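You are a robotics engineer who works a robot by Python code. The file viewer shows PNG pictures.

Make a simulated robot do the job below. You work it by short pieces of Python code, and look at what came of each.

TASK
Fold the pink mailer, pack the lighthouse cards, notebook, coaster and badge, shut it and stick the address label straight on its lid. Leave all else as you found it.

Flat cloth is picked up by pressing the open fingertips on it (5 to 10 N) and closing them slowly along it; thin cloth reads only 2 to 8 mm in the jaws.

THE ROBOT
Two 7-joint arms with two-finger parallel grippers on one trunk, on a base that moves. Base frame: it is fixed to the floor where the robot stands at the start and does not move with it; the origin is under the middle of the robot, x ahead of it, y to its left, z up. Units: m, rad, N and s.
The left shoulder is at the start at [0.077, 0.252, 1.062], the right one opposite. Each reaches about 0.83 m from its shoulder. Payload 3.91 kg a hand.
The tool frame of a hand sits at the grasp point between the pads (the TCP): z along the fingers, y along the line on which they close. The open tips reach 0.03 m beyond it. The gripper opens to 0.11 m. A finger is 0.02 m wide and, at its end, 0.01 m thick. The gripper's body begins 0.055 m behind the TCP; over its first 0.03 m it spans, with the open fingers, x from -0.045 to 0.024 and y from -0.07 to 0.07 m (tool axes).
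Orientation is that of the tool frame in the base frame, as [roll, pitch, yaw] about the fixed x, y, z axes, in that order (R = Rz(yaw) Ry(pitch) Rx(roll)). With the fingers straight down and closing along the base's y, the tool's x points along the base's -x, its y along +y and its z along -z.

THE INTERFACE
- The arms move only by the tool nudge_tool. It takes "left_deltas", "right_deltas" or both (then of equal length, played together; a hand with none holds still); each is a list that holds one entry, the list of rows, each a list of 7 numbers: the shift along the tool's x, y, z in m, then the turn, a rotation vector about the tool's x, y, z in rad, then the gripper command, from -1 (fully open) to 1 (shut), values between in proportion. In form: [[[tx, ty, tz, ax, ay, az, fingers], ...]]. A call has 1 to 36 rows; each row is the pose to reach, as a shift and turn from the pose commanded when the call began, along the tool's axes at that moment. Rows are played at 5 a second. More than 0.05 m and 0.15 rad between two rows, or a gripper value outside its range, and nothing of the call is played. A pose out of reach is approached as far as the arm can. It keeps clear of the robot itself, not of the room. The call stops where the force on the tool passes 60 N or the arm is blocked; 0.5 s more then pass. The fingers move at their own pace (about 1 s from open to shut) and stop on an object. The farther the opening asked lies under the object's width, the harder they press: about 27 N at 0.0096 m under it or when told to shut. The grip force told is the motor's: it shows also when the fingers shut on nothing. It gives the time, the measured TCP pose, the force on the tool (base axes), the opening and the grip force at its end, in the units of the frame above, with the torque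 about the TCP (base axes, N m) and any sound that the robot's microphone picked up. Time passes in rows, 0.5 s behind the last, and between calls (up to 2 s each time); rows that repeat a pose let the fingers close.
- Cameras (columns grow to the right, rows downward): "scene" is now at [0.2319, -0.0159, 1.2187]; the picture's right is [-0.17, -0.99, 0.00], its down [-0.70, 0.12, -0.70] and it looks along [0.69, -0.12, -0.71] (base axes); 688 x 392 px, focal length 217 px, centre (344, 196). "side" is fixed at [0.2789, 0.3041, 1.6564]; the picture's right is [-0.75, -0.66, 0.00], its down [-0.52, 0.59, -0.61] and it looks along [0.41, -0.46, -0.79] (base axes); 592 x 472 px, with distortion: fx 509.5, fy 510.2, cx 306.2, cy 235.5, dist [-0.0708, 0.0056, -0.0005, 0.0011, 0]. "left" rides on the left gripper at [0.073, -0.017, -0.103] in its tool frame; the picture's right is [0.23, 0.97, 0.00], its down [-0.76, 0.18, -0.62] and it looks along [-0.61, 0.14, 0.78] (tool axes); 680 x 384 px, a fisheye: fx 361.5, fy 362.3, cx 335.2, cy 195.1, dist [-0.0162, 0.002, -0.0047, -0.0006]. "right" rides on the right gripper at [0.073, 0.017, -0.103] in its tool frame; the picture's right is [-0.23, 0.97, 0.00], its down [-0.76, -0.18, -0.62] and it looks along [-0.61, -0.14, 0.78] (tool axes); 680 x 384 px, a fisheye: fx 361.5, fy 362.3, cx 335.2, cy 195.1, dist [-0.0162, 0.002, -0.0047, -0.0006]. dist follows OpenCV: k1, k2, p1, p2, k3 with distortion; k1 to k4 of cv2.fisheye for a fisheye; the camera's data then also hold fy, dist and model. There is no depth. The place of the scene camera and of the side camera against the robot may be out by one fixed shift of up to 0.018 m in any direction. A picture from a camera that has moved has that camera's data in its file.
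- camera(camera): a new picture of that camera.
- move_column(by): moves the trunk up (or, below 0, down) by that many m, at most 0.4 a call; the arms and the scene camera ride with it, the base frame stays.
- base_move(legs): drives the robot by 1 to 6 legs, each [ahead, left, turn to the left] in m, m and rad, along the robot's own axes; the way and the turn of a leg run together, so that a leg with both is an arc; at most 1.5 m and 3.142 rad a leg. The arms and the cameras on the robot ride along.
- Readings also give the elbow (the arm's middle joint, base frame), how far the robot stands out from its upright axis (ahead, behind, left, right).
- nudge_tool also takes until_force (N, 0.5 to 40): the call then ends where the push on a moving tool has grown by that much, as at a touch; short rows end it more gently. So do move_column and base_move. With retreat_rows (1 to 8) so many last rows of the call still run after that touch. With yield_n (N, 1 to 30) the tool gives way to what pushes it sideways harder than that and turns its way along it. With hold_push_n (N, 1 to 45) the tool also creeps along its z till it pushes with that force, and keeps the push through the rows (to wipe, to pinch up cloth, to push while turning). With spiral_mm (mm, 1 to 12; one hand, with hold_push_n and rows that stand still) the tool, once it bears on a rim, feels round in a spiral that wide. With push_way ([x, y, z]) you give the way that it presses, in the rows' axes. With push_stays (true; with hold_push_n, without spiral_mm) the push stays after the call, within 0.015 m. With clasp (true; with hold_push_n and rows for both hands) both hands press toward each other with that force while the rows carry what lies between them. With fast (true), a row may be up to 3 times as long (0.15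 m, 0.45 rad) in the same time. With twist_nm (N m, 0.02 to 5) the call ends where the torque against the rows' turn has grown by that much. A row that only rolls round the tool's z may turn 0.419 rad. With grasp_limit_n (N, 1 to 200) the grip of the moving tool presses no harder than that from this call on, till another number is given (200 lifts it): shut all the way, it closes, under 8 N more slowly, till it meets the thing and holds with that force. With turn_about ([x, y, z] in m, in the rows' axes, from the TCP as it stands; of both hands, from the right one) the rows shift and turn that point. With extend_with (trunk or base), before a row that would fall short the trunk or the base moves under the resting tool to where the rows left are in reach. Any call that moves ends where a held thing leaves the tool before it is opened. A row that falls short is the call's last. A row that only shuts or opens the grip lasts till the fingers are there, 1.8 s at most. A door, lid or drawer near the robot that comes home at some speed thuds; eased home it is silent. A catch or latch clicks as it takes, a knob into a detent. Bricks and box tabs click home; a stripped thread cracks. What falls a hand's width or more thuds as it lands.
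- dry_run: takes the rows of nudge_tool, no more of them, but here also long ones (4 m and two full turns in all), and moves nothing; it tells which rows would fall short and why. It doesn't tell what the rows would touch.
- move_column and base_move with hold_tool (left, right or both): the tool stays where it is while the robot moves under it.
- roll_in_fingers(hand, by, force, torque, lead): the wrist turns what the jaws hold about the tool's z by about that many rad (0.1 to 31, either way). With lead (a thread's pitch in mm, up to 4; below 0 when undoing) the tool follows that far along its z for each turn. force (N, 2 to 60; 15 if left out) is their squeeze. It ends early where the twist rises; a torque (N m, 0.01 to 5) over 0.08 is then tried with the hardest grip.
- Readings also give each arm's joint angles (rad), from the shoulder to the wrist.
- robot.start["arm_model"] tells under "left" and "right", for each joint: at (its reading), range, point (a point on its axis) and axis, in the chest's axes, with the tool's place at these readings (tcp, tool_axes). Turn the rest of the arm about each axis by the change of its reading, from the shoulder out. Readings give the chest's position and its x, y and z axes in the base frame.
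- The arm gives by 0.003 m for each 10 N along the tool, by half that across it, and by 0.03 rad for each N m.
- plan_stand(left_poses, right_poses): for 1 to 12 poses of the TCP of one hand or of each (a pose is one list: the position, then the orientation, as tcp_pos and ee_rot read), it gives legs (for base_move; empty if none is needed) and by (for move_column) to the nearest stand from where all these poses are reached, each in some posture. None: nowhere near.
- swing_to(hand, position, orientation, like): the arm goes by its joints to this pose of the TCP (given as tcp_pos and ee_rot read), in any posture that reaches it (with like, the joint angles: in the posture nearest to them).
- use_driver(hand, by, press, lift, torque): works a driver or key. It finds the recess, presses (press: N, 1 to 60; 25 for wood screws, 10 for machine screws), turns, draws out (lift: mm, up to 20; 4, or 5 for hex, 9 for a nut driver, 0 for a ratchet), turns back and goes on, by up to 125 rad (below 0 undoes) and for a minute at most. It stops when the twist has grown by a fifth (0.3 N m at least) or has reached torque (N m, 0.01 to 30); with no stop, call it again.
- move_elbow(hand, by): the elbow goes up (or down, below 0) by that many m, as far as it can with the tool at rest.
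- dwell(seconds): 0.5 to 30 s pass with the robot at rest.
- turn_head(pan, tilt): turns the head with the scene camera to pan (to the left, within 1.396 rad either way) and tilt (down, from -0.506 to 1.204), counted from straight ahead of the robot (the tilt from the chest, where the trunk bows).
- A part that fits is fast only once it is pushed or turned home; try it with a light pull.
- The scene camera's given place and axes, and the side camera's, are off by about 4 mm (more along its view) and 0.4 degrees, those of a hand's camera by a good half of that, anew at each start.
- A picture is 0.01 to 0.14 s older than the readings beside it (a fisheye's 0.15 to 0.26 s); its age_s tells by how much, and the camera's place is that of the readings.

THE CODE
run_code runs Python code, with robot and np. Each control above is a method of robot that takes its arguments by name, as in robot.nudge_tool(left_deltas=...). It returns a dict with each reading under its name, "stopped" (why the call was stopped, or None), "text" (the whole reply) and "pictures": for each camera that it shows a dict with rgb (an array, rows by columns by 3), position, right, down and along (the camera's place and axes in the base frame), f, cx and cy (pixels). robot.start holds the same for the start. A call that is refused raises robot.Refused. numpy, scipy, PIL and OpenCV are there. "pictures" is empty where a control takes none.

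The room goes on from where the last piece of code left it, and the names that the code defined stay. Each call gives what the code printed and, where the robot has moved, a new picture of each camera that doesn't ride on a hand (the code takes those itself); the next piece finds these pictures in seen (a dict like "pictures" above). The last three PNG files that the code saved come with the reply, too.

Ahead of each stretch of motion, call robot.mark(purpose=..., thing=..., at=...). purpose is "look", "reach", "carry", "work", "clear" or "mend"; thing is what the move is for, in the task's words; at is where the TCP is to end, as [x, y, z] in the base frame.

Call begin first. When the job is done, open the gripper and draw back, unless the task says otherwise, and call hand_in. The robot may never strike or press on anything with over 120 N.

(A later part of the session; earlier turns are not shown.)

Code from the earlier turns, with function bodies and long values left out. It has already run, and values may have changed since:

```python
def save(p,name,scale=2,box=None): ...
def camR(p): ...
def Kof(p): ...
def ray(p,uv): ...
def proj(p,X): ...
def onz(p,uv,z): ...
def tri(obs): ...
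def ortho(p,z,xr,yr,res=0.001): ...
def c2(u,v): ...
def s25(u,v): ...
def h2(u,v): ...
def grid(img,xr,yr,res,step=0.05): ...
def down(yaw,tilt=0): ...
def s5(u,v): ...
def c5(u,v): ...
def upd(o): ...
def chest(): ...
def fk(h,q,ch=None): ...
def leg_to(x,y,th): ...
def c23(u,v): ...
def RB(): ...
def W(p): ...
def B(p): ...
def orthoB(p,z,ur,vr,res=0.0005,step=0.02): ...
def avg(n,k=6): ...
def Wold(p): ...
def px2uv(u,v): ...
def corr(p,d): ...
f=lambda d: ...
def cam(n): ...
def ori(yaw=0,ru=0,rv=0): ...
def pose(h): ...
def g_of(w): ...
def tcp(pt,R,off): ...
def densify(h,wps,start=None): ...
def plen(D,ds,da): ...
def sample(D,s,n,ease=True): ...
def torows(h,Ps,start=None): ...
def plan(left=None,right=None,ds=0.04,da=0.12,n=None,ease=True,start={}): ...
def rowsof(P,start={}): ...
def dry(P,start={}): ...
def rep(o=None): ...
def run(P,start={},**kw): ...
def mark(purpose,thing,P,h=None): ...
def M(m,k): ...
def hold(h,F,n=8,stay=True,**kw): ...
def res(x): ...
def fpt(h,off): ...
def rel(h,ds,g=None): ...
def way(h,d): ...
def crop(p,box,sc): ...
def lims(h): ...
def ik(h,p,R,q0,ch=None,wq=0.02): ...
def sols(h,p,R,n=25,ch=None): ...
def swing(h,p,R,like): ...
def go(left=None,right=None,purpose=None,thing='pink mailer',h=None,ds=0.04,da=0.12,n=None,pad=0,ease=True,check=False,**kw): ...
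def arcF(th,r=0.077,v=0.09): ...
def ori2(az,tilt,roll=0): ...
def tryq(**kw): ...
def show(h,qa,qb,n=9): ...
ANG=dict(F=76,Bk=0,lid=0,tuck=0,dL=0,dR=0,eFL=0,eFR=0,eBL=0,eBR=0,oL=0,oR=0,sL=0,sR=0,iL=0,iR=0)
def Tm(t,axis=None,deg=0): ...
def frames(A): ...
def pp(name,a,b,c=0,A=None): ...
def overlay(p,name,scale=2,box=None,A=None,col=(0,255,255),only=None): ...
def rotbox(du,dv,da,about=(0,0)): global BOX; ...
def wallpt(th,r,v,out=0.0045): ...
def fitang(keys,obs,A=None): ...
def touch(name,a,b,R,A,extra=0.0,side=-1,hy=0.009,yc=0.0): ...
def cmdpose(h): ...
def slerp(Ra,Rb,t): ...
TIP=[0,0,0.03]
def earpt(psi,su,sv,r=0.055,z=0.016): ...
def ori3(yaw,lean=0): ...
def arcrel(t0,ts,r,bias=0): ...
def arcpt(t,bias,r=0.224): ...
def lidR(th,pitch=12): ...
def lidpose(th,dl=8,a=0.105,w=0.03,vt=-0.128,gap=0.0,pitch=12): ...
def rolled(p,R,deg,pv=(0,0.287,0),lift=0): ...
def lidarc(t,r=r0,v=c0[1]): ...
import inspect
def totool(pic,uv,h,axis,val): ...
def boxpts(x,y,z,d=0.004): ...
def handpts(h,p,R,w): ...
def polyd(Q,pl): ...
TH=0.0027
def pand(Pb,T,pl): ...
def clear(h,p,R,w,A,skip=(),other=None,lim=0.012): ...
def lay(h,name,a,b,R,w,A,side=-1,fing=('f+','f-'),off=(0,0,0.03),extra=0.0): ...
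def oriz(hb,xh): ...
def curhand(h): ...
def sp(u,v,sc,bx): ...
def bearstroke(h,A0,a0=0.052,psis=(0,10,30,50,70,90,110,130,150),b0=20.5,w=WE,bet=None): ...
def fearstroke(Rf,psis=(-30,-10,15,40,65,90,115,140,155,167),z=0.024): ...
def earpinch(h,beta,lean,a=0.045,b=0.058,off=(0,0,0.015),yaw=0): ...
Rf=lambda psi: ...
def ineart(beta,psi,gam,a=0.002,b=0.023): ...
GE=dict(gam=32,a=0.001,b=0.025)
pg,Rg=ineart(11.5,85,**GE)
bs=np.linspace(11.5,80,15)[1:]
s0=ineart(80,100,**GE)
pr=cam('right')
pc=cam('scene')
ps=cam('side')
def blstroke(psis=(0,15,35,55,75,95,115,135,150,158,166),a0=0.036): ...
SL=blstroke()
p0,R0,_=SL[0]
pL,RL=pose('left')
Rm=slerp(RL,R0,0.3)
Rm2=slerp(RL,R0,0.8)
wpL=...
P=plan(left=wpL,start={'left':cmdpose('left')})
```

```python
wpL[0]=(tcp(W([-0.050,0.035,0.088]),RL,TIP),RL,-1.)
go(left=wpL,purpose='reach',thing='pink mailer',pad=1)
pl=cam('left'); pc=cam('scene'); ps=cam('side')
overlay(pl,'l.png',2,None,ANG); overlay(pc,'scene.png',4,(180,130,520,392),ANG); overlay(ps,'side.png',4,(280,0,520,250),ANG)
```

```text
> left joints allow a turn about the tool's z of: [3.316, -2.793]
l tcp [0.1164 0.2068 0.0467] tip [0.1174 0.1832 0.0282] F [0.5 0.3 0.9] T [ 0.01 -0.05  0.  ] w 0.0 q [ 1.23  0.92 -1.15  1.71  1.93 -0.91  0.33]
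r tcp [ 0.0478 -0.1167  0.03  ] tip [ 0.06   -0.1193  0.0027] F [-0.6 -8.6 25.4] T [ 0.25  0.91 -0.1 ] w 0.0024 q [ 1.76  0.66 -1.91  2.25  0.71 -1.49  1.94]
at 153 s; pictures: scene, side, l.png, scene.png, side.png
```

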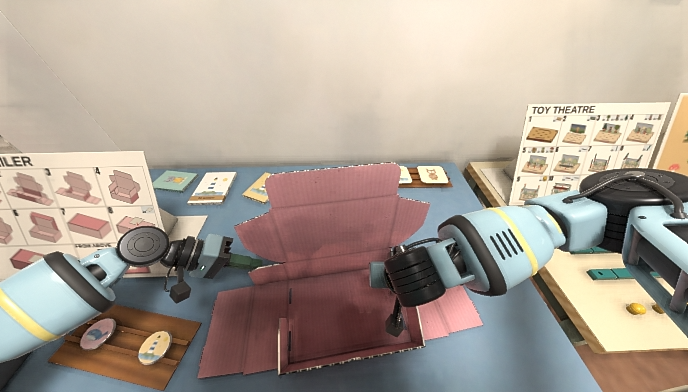

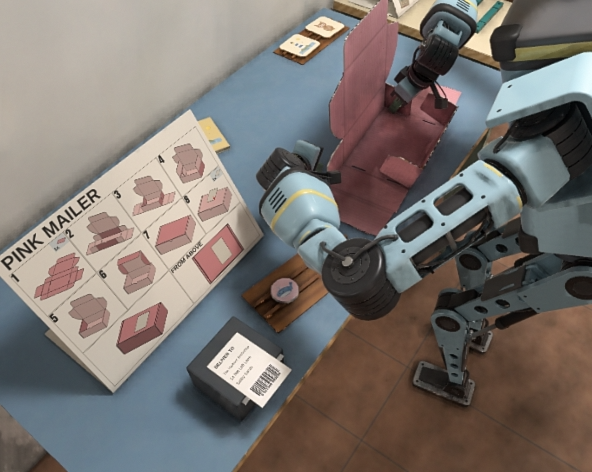

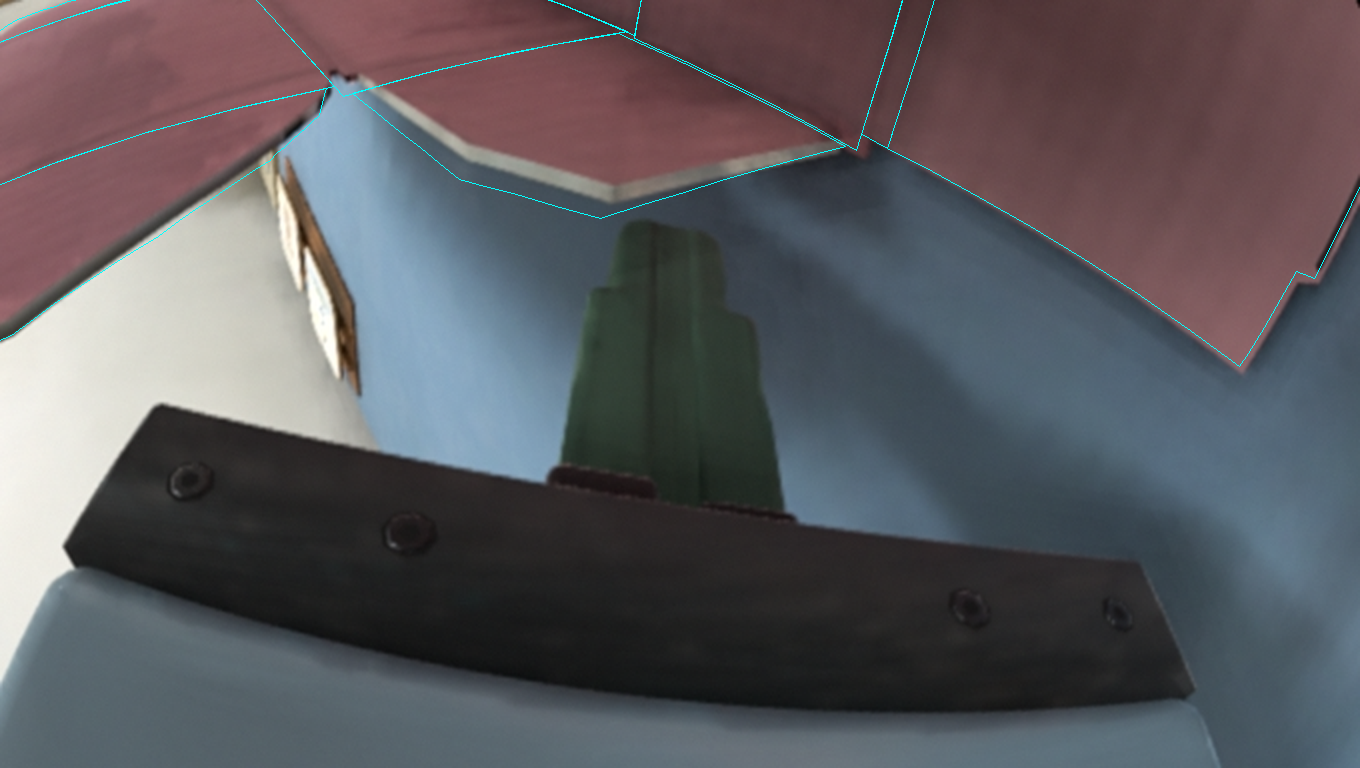

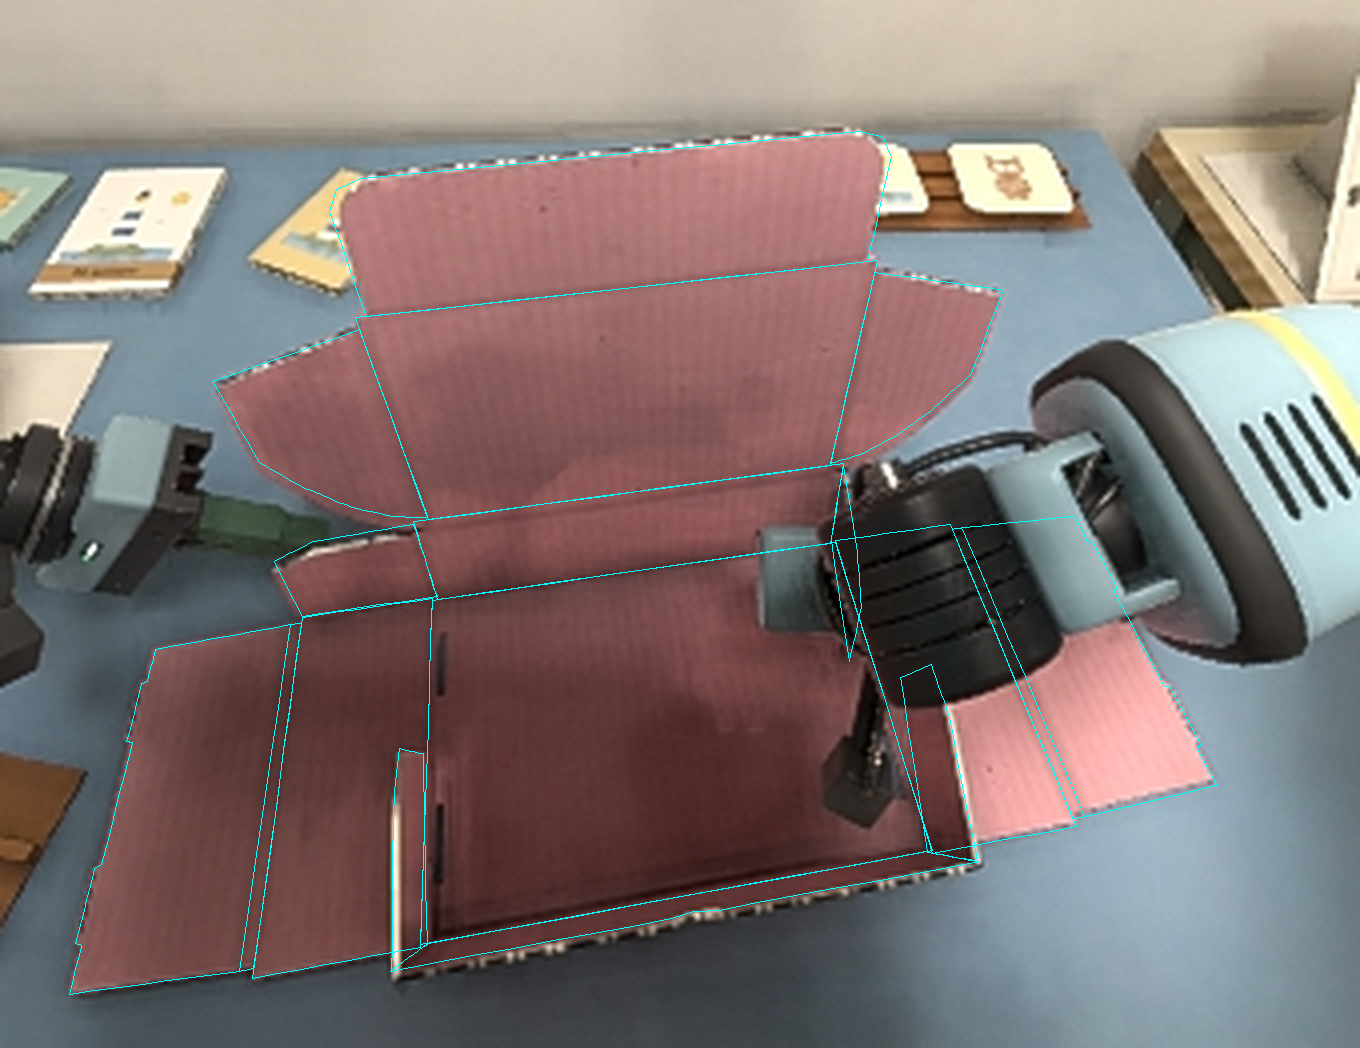

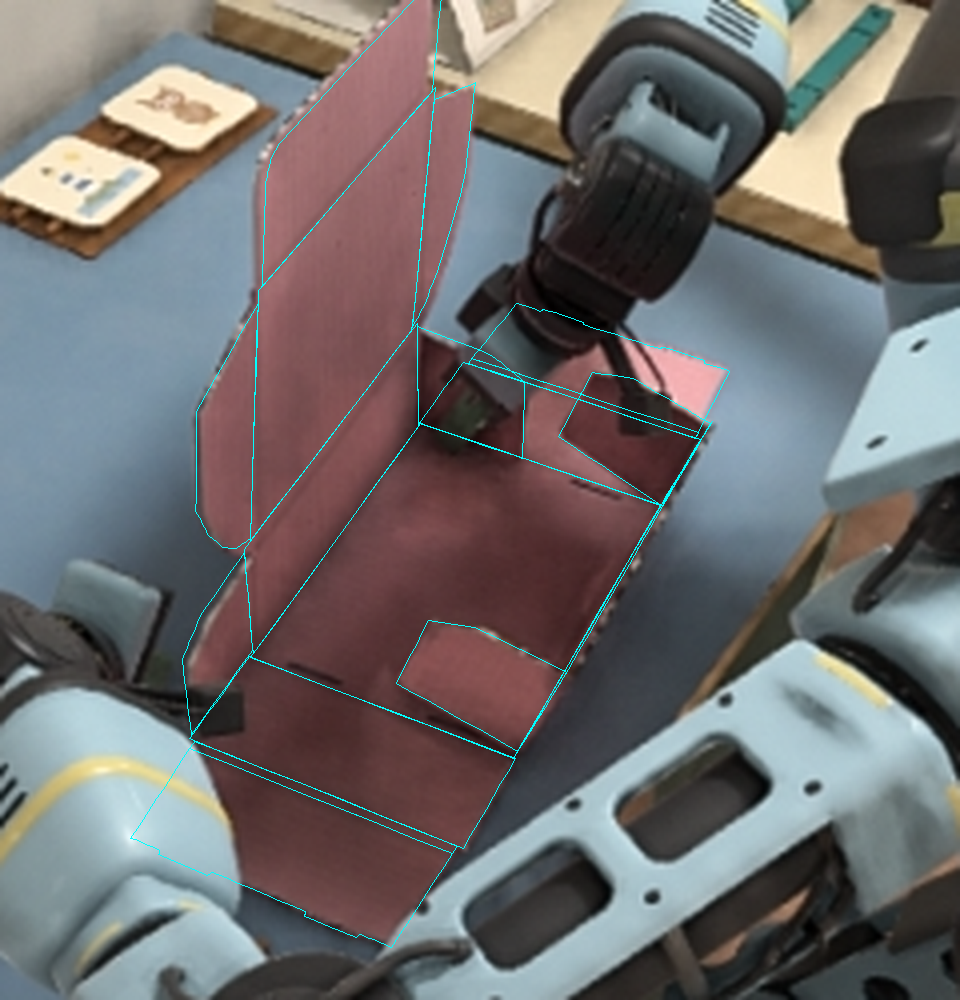

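```python
ANG.update(Bk=85,lid=2.5,F=76)
SL=blstroke(psis=(0,15,35,55,75,95,115,135,150,158,168))
go(left=[(p,R,1) for p,R,A in SL[:-1]],ds=0.024,da=0.1,purpose='work',thing='pink mailer',pad=1)
pl=cam('left'); pc=cam('scene'); ps=cam('side'); pr=cam('right')
A=SL[-2][2]
overlay(pl,'l.png',2,None,A); overlay(pr,'r.png',2,None,A); overlay(ps,'side.png',4,(280,0,520,250),A)
```

```text
> left joints allow a turn about the tool's z of: [5.585, -2.618]
l tcp [0.0411 0.0841 0.0655] tip [0.0508 0.0769 0.0381] F [-0.3  0.2  0.6] T [0.04 0.01 0.04] w 0.0 q [ 1.4   0.54 -1.4   2.2   0.75 -1.49  1.5 ]
r tcp [ 0.0483 -0.1156  0.0293] tip [ 0.0606 -0.1181  0.002 ] F [-1.1 -4.7 22.7] T [0.23 0.89 0.02] w 0.0024 q [ 1.76  0.66 -1.91  2.25  0.71 -1.49  1.94]
at 155 s; pictures: scene, side, l.png, r.png, side.png
```

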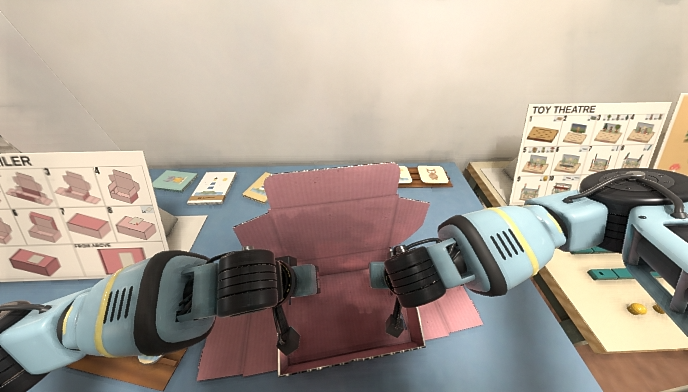

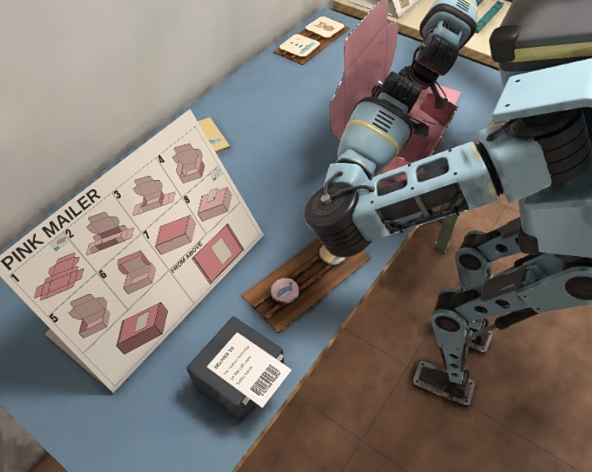

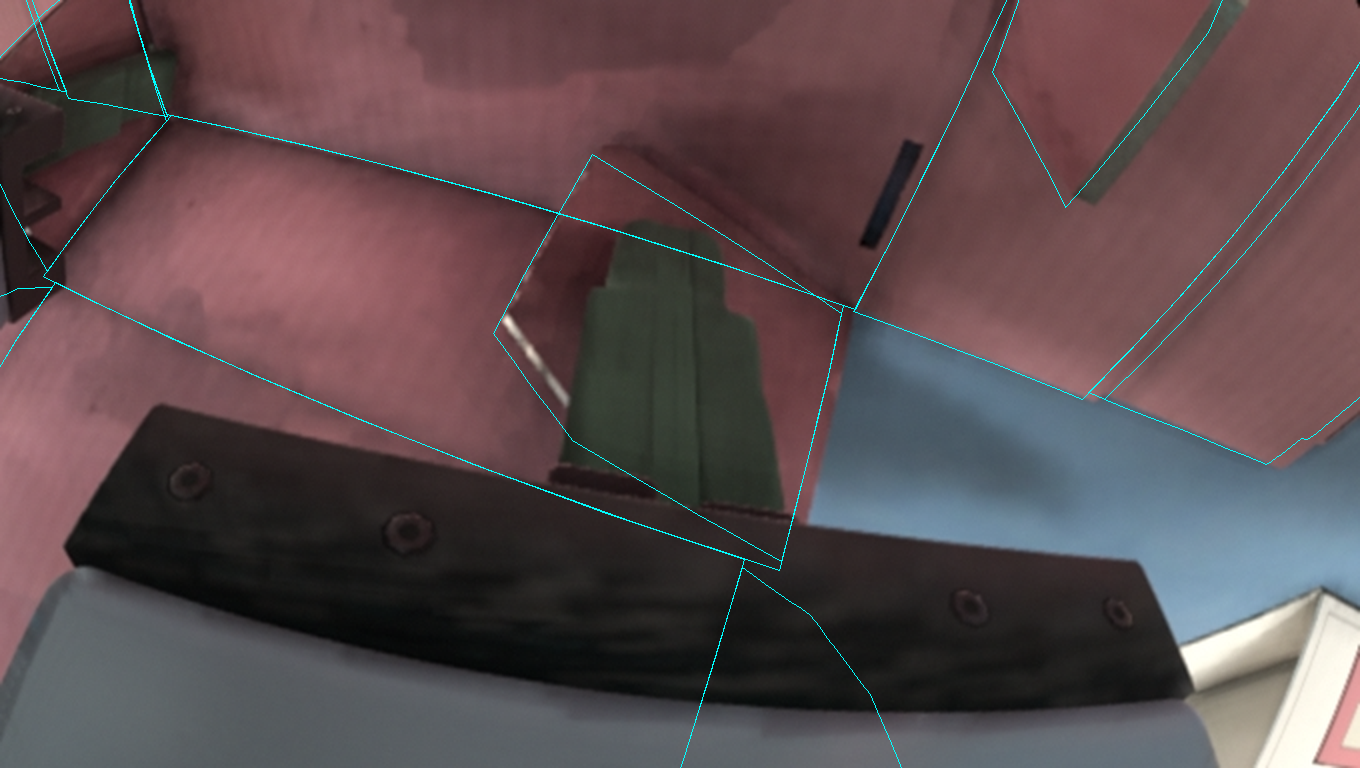

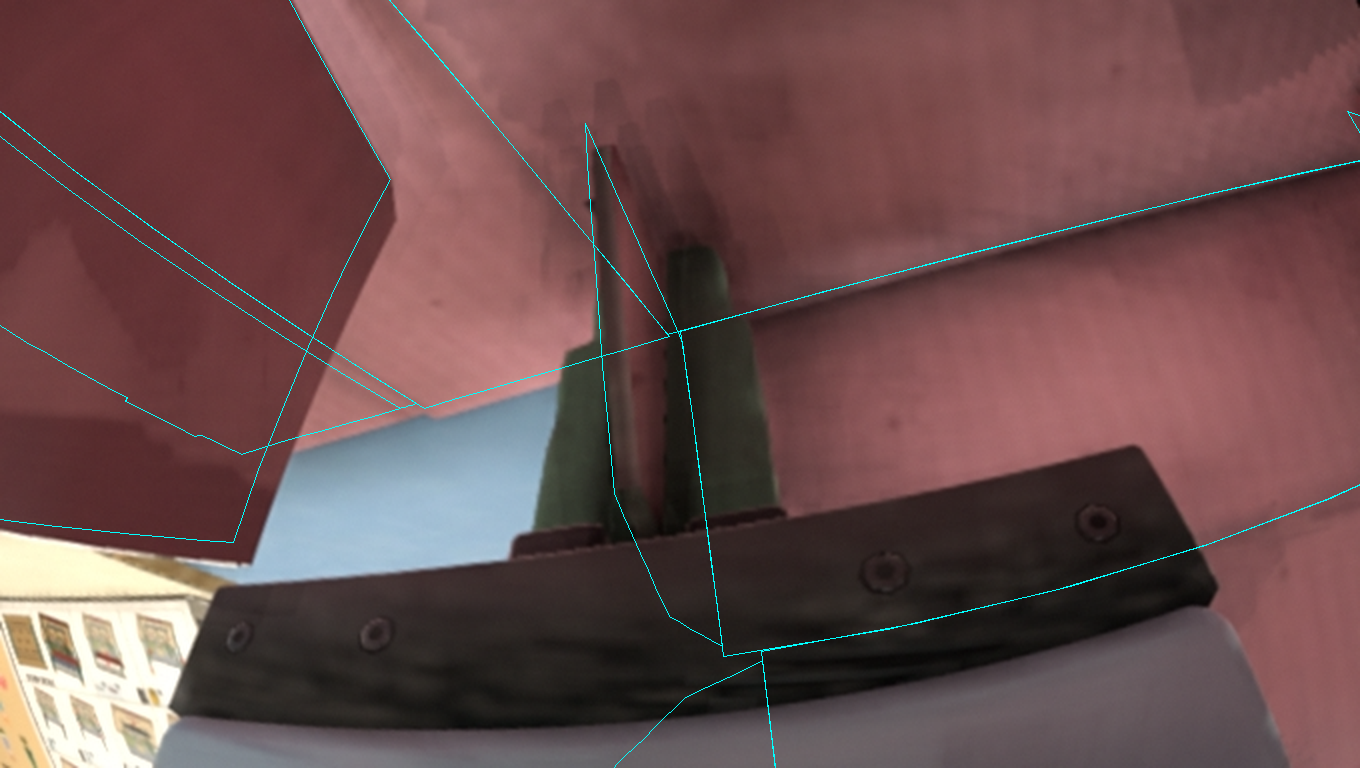

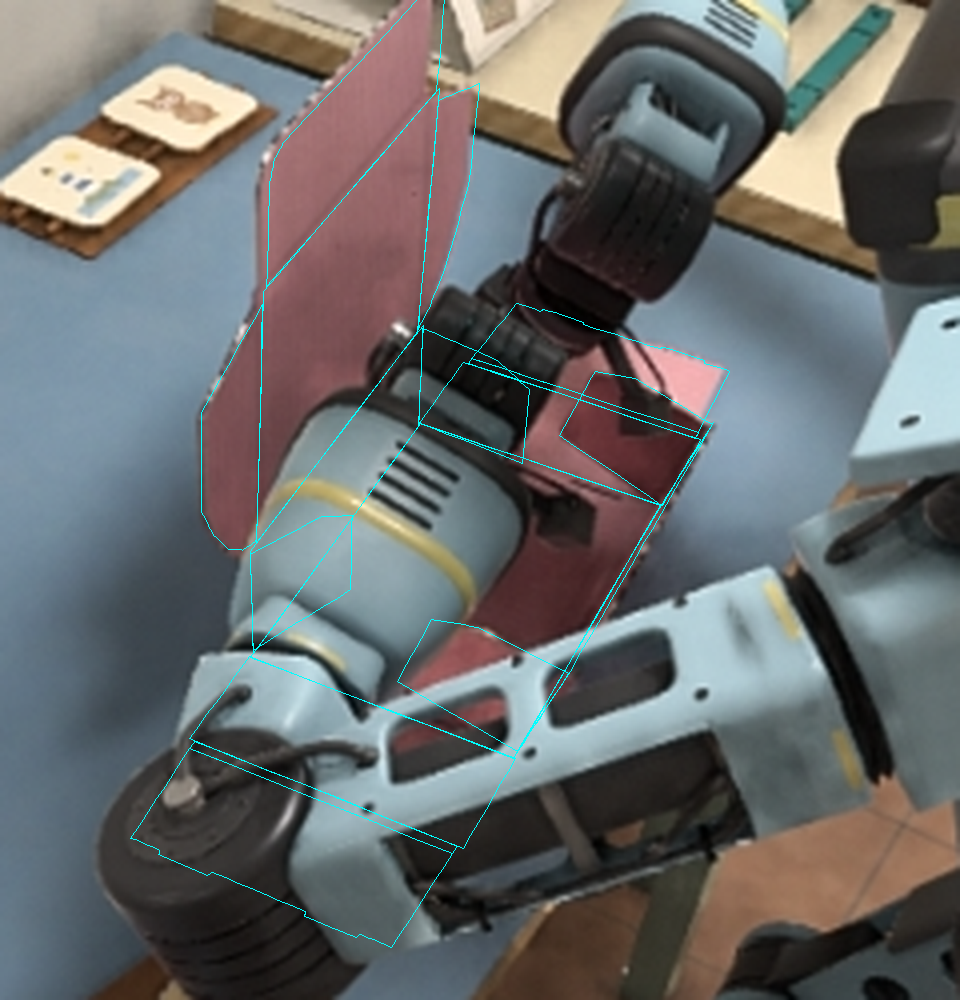

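```python
_Tm0=globals().get('_Tm0',Tm)
def Tm(o,ax,a):
    H=np.eye(4); H[2,3]=TH/2
    return _Tm0(np.array(o,float)-[0,0,TH/2],ax,a)@H
def rollstroke(h,stages,A0=None,u0=0.0):
    s=1 if h=='left' else -1; n='L' if s>0 else 'R'; fg='f-' if s>0 else 'f+'; out=[]
    for o,ss,ii,el,w,r in stages:
        A=dict(A0 or ANG); A.update({'o'+n:o,'s'+n:ss,'i'+n:ii})
        R=ori(0,-s*(90-el),0)
        p=lay(h,'i'+n,u0,s*r,R,w,A,fing=(fg,),off=(0,-s*(w/2+0.005),0.03))
        out.append((p,R,w,A))
    return out
STG=[(14,3,3,32,0,0.055),(28,5,5,34,0,0.056),(44,5,5,38,0,0.058),(60,5,5,43,0.008,0.058),(76,5,5,49,0.022,0.058),(89,6,6,55,0.036,0.058),
     (90,28,10,63,0.05,0.058),(90,50,14,72,0.064,0.058),(90,68,18,82,0.074,0.058),(90,78,30,90,0.074,0.058)]
SR=rollstroke('left',STG,dict(ANG,eBL=87))
for p,R,w,A in SR: print(A['oL'],A['sL']+A['iL'],'B tip',B(p+R.apply([0,-w/2-0.005,0.03])),'A pad',B(p+R.apply([0,w/2,0.03])),clear('left',p,R,w,A,skip=(('f','iL'),),other=curhand('right'),lim=0.015))
print(tryq(left=[(SR[0][0]+[0,0,0.06],SR[0][1])]+[(p,R) for p,R,w,A in SR]))
```

```text
14 6 B tip [0.     0.262  0.0277] A pad [-0.      0.2647  0.0235] {}
28 10 B tip [-0.      0.2472  0.0676] A pad [-0.      0.25    0.0634] {}
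44 10 B tip [-0.      0.2246  0.1   ] A pad [-0.      0.2276  0.0961] {}
60 10 B tip [-0.      0.1925  0.1233] A pad [0.     0.2014 0.1138] {}
76 10 B tip [0.     0.1551 0.1368] A pad [0.     0.1755 0.1191] {}
89 12 B tip [-0.      0.1206  0.1395] A pad [0.     0.1542 0.116 ] {}
90 38 B tip [0.     0.0902 0.1287] A pad [-0.      0.1392  0.1038] {}
90 64 B tip [0.     0.07   0.1066] A pad [0.     0.1356 0.0853] {'f+/oL': 15, 'f+/sL': 14}
90 86 B tip [0.     0.0624 0.0833] A pad [0.     0.1407 0.0723] {'f+/oL': 13, 'f+/sL': 14}
90 108 B tip [0.     0.0638 0.0613] A pad [0.     0.1428 0.0613] {'f+/eBL': 15}
19 rows: every row is in reach
at 155 s; pictures: scene, side
```

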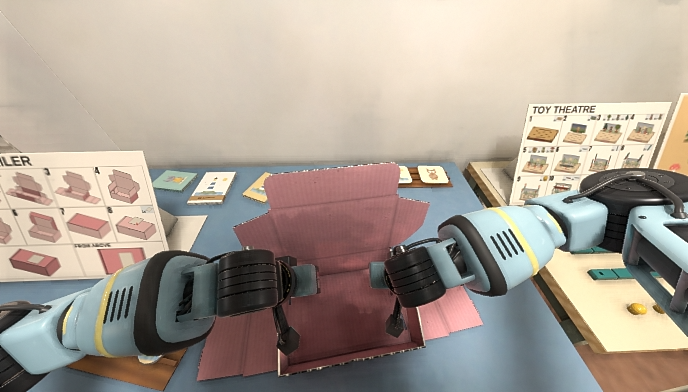

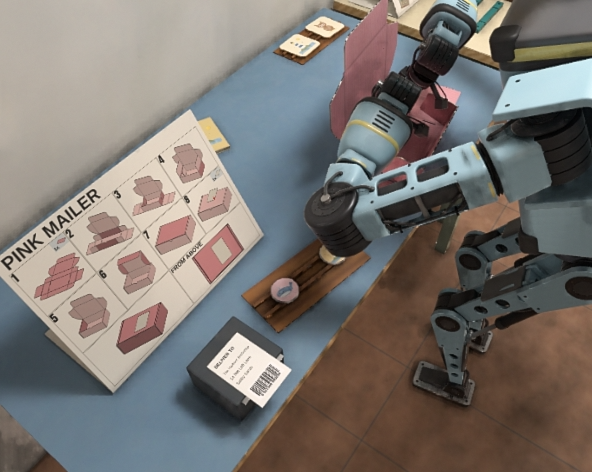

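```python
SL=blstroke(psis=(163,168))
Pa=[(p,R,1.) for p,R,A in SL]; Pa+=Pa[-1:]
RE=Pa[-1][1]; Rw=ori(0,-48,0)
back=[(tcp(W([0.036,0.095,0.043]),RE,TIP),RE,1.),(tcp(W([0.027,0.122,0.046]),slerp(RE,Rw,0.15),TIP),slerp(RE,Rw,0.15),1.),(tcp(W([0.022,0.16,0.05]),slerp(RE,Rw,0.35),TIP),slerp(RE,Rw,0.35),1.),
      (tcp(W([0.006,0.26,0.05]),slerp(RE,Rw,0.85),TIP),slerp(RE,Rw,0.85),1.),(tcp(W([0.0,0.302,0.042]),Rw,TIP),Rw,1.)]
Pb=plan(left=back,start={'left':Pa[-1][:2]},ds=0.03,ease=False)['left']; Pb=[(p,R,1.) for p,R,_ in Pb]
for p,R,g in Pb: print(B(p+R.apply(TIP)),clear('left',p,R,0,dict(ANG,eBL=87),skip=(('f','eBL'),)))
P={'left':Pa+Pb}
mark('work','pink mailer',P); run(P)
ANG.update(eBL=87)
pl=cam('left'); pc=cam('scene'); ps=cam('side')
overlay(pl,'l.png',2,None,ANG); overlay(pc,'scene.png',4,(40,200,400,392),ANG); overlay(ps,'side.png',4,(230,60,470,340),ANG)
```

```text
[0.0421 0.0899 0.0416] {}
[0.0298 0.1137 0.045 ] {}
[0.0246 0.14   0.0478] {}
[0.0209 0.1667 0.0499] {}
[0.0166 0.1936 0.0496] {}
[0.0122 0.2206 0.0496] {}
[0.0079 0.2477 0.0498] {}
[0.0039 0.2748 0.0471] {}
[-0.     0.302  0.042] {}
  > left joints allow a turn about the tool's z of: [3.142, -2.793]
l tcp [-0.0014  0.3239  0.0624] tip [-0.0013  0.3015  0.0424] F [0.6 0.4 1.1] T [0.02 0.04 0.02] w 0.0 q [ 1.09  1.4  -1.15  2.01  2.14 -0.87  0.13]
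r tcp [ 0.0483 -0.1155  0.0293] tip [ 0.0605 -0.118   0.002 ] F [-0.2 -5.4 26.8] T [0.26 0.85 0.02] w 0.0024 q [ 1.76  0.66 -1.91  2.25  0.71 -1.48  1.94]
at 158 s; pictures: scene, side, l.png, scene.png, side.png
```

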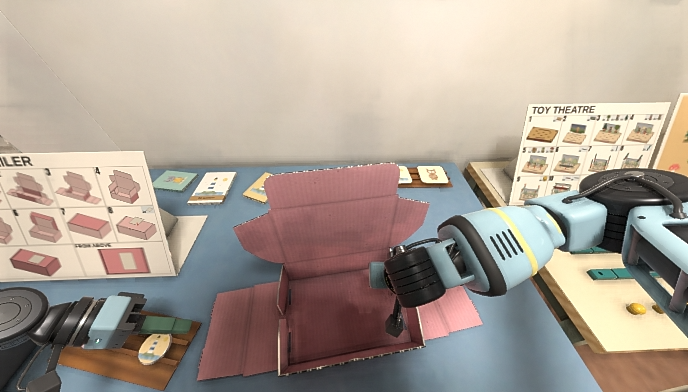

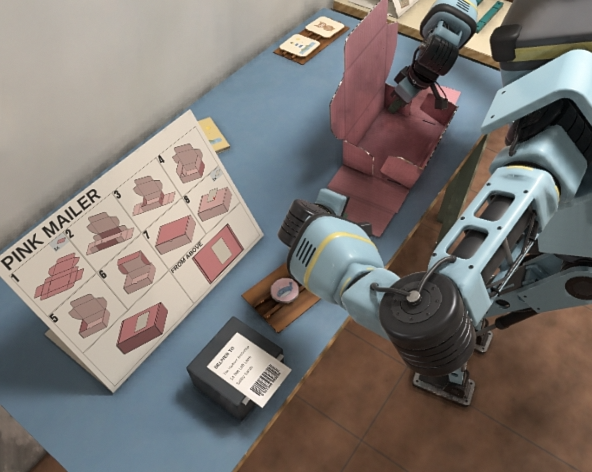

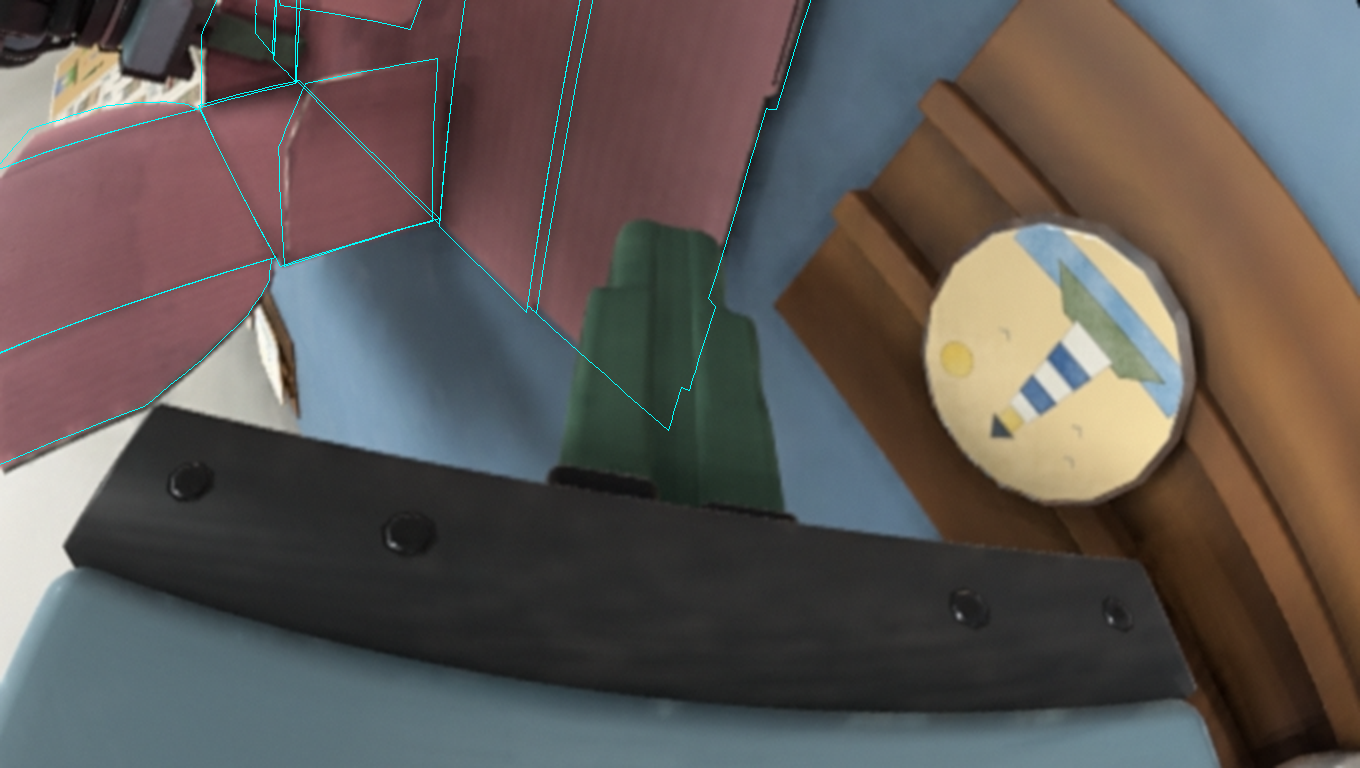

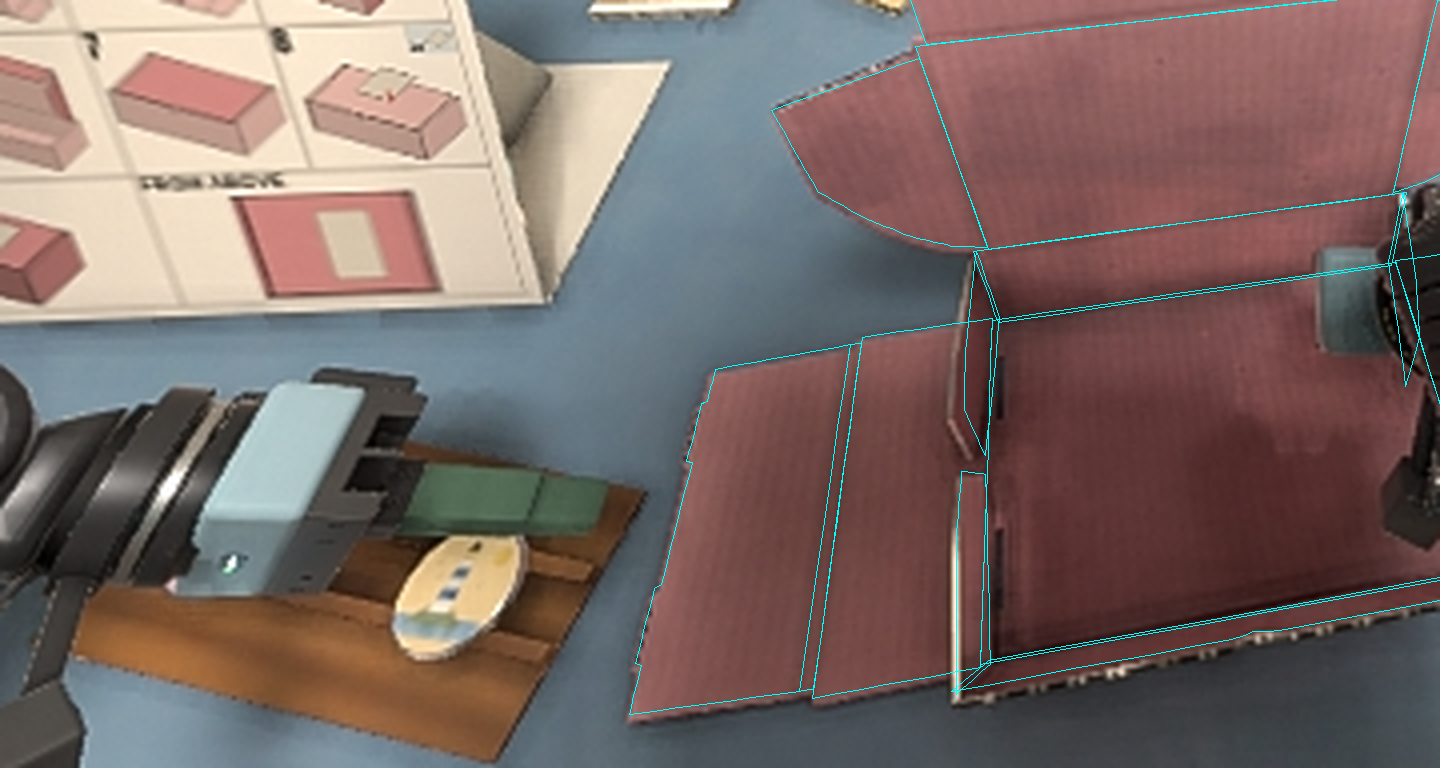

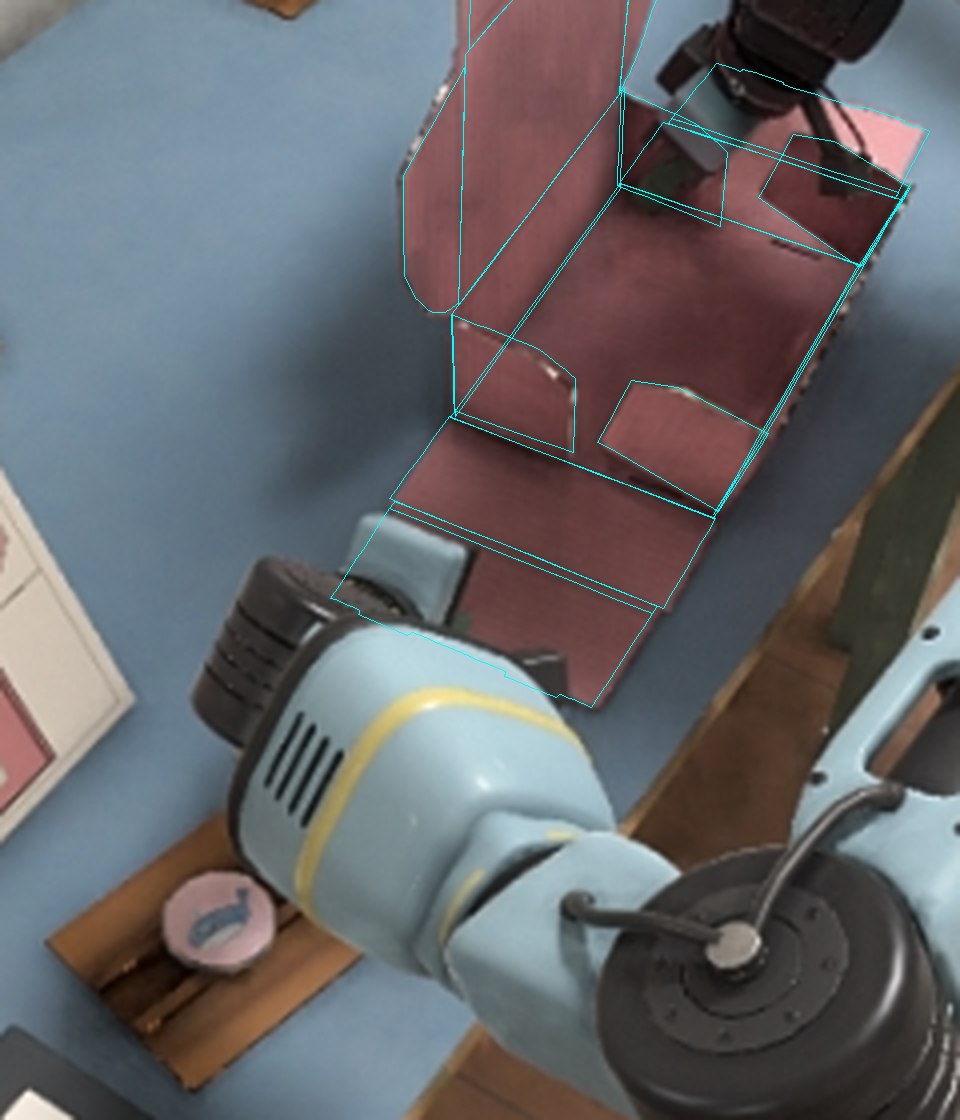

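```python
PB=dict(l=pl,c=pc)
a=tri([(pl,h2(1055,365)),(pc,sp(461,597,4,(40,200)))]) if 'obs' in inspect.signature(tri).parameters or len(inspect.signature(tri).parameters)==1 else None
print(a)
```

```text
(array([ 0.6384, -0.1811,  0.8145]), [0.002, 0.002])
at 158 s; pictures: none, as the robot has not moved
```

```python
ANG.update(eBL=81)
pR0,RR0=pose('right'); pL,RL=pose('left'); PV=(0,-0.131,-0.003)
n=5
P={'right':[(*rolled(pR0,RR0,d,pv=PV),1.) for d in (1,2.7,4.5,6.2,7,7)],
   'left':[(pL+RB().apply([0,0,-0.014*f]),RL,1.) for f in (0.15,0.4,0.65,0.88,1,1)]}
mark('work','pink mailer',P,'right'); run(P,{'right':(pR0,RR0),'left':(pL,RL)})
pl=cam('left'); pc=cam('scene'); ps=cam('side')
save(pl,'l.png',2); overlay(pc,'scene.png',3,(100,130,520,392),ANG)
```

```text
> left joints allow a turn about the tool's z of: [3.142, -2.967]
  > right joints allow a turn about the tool's z of: [2.618, -5.411]
l tcp [-0.0005  0.3249  0.0463] tip [-0.0005  0.3025  0.0263] F [0.4 0.8 0.3] T [ 0.01 -0.   -0.01] w 0.0 q [ 1.07  1.38 -1.16  1.98  2.14 -0.86  0.1 ]
r tcp [ 0.0473 -0.1196  0.0327] tip [ 0.0596 -0.1194  0.0053] F [-3.1 -2.9 24.4] T [-0.53  0.72  0.2 ] w 0.0024 q [ 1.74  0.73 -1.89  2.28  0.68 -1.39  1.93]
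at 159 s; pictures: scene, side, l.png, scene.png
```

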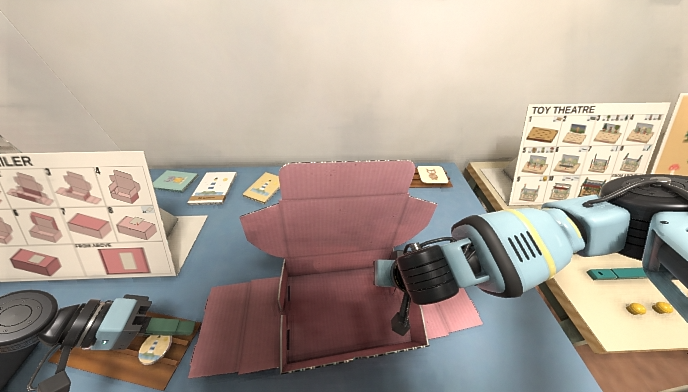

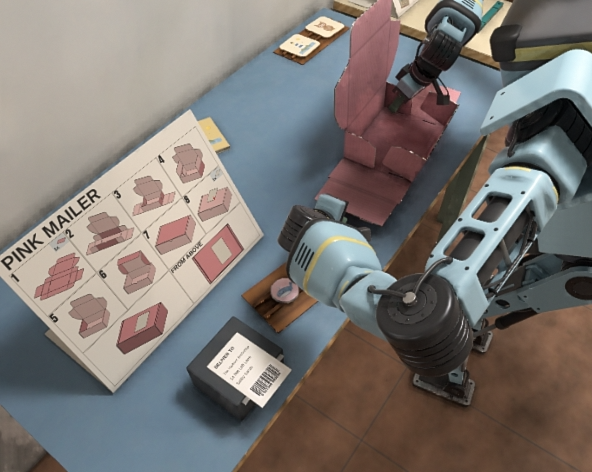

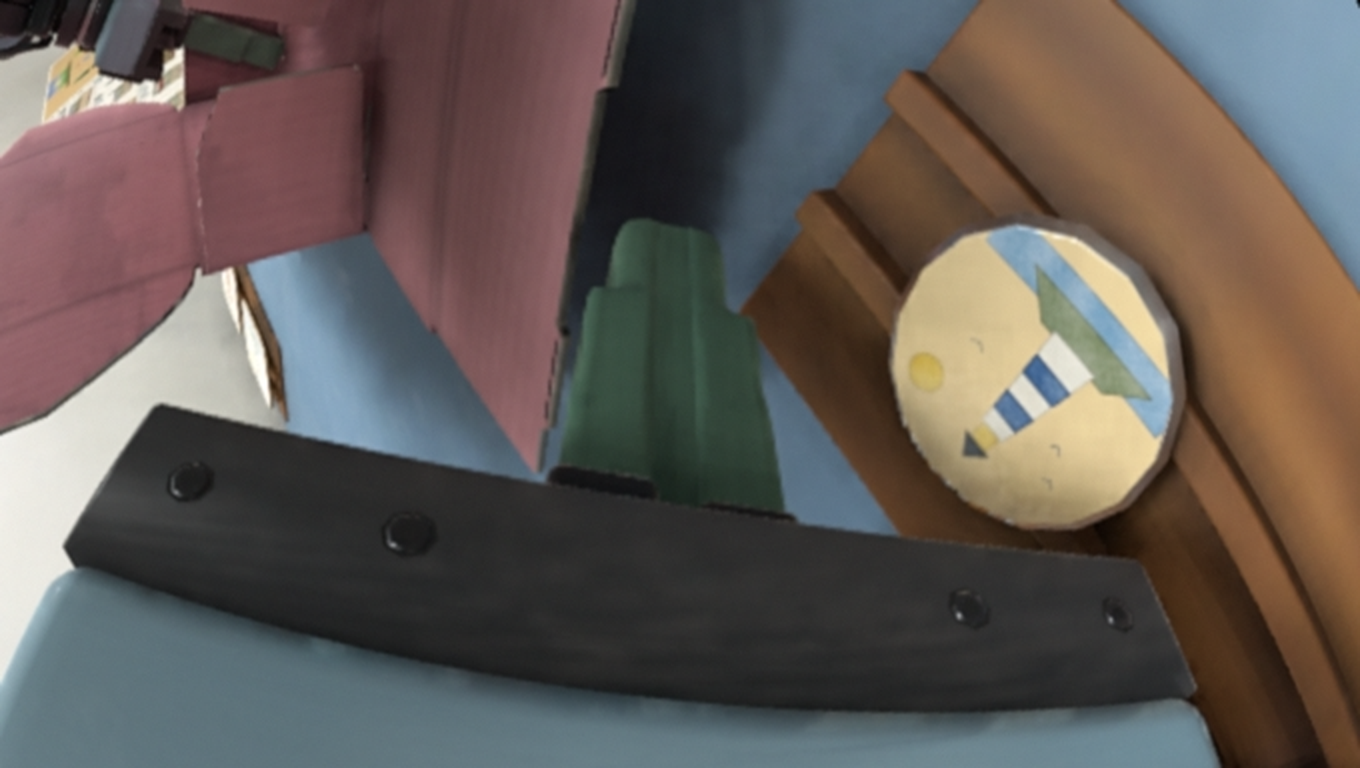

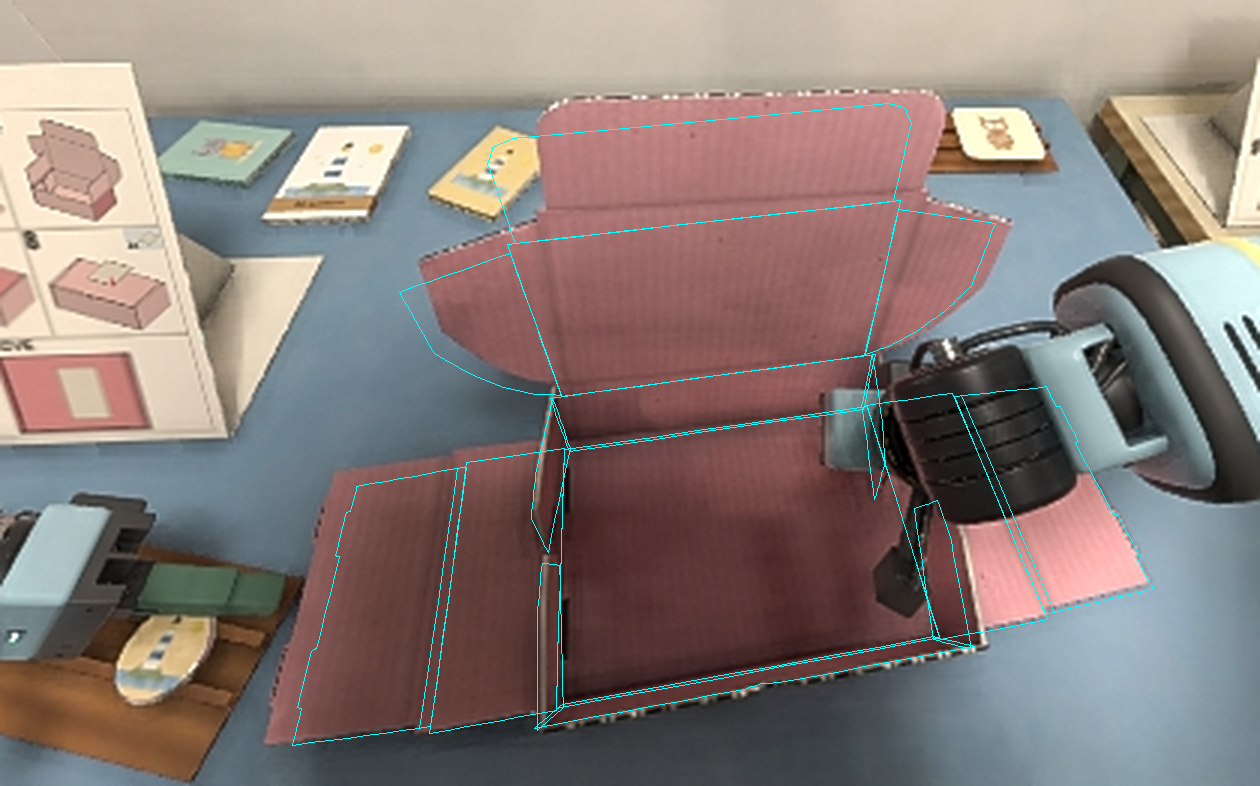

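```python
X,e=tri([(pl,h2(538,470)),(pc,sp(336,471,3,(100,130)))]); print('rear corner',B(X),e)
X,e=tri([(pl,h2(433,330)),(pc,sp(455,451,3,(100,130)))]); print('spine',B(X),e)
print('badge',tri([(pl,h2(1031,377)),(PB['l'],h2(1055,365)),(pc,sp(166,659,3,(100,130)))]))
```

```text
rear corner [0.0747 0.2837 0.0367] [0.0007, 0.0007]
spine [0.0819 0.2032 0.0277] [0.0002, 0.0002]
badge (array([ 0.6387, -0.1811,  0.8149]), [0.0017, 0.0016, 0.0033])
at 159 s; pictures: none, as the robot has not moved
```

```python
STG1=[(13,2,2,42,0,0.060),(22,4,4,42,0,0.059),(34,5,5,42,0,0.058),(47,5,5,43,0,0.058),(61,5,5,45,0.008,0.058),(76,5,5,49,0.022,0.058),(88,6,6,55,0.036,0.058)]
SR=rollstroke('left',STG1)
for p,R,w,A in SR: print(A['oL'],B(p+R.apply(TIP)),clear('left',p,R,w,A,skip=(('f','iL'),)))
Rw=ori(0,-48,0); pR,RR=pose('right')
Lp=[(tcp(W(t),Rw,TIP),Rw,1.) for t in([0,0.293,0.018],[0,0.282,0.013],[0,0.274,0.013])]
Lp+=[(p,R,1.) for p,R,_ in plan(left=[(p,R) for p,R,w,A in SR[:2]],n=3,ease=False,start={'left':Lp[-1][:2]})['left']]
rest=[]
for (pa,Ra,wa,_),(pb,Rb2,wb,_) in zip(SR[1:-1],SR[2:]):
    for f in (0.5,1): rest.append((pa+(pb-pa)*f,slerp(Ra,Rb2,f),g_of(wa+(wb-wa)*f)))
Lp+=rest+rest[-1:]
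ds=[0,0,0,-2,-4.5,-6.5,-7.3]; ds+=[-7.3]*(len(Lp)-len(ds))
P={'left':Lp,'right':[(*rolled(pR,RR,d,pv=PV),1.) for d in ds]}
mark('work','pink mailer',P,'left'); run(P,{'right':(pR,RR)})
A=SR[-1][3]
pl=cam('left'); pc=cam('scene'); ps=cam('side')
overlay(pl,'l.png',2,None,A); overlay(pc,'scene.png',4,(150,150,480,392),A); overlay(ps,'side.png',4,(260,20,500,260),A)
```

```text
13 [0.     0.2717 0.0185] {}
22 [0.     0.2624 0.0473] {}
34 [0.     0.2441 0.0775] {}
47 [-0.      0.2226  0.1013] {}
61 [0.     0.1967 0.1181] {}
76 [-0.      0.1672  0.1263] {}
88 [0.     0.142  0.1264] {}
  > left joints allow a turn about the tool's z of: [4.189, -1.745]
  > right joints allow a turn about the tool's z of: [2.618, -5.411]
l tcp [-0.      0.1579  0.1523] tip [0.     0.1409 0.1276] F [ 0.3  0.4 -0.1] T [0.03 0.01 0.  ] w 0.0354 q [ 1.51  0.99 -1.23  2.33  1.52 -1.12  1.24]
r tcp [ 0.0468 -0.115   0.0294] tip [ 0.0592 -0.1176  0.0022] F [-0.3 -6.4 26.2] T [0.35 0.79 0.02] w 0.0024 q [ 1.76  0.65 -1.91  2.25  0.71 -1.49  1.94]
at 163 s; pictures: scene, side, l.png, scene.png, side.png
```

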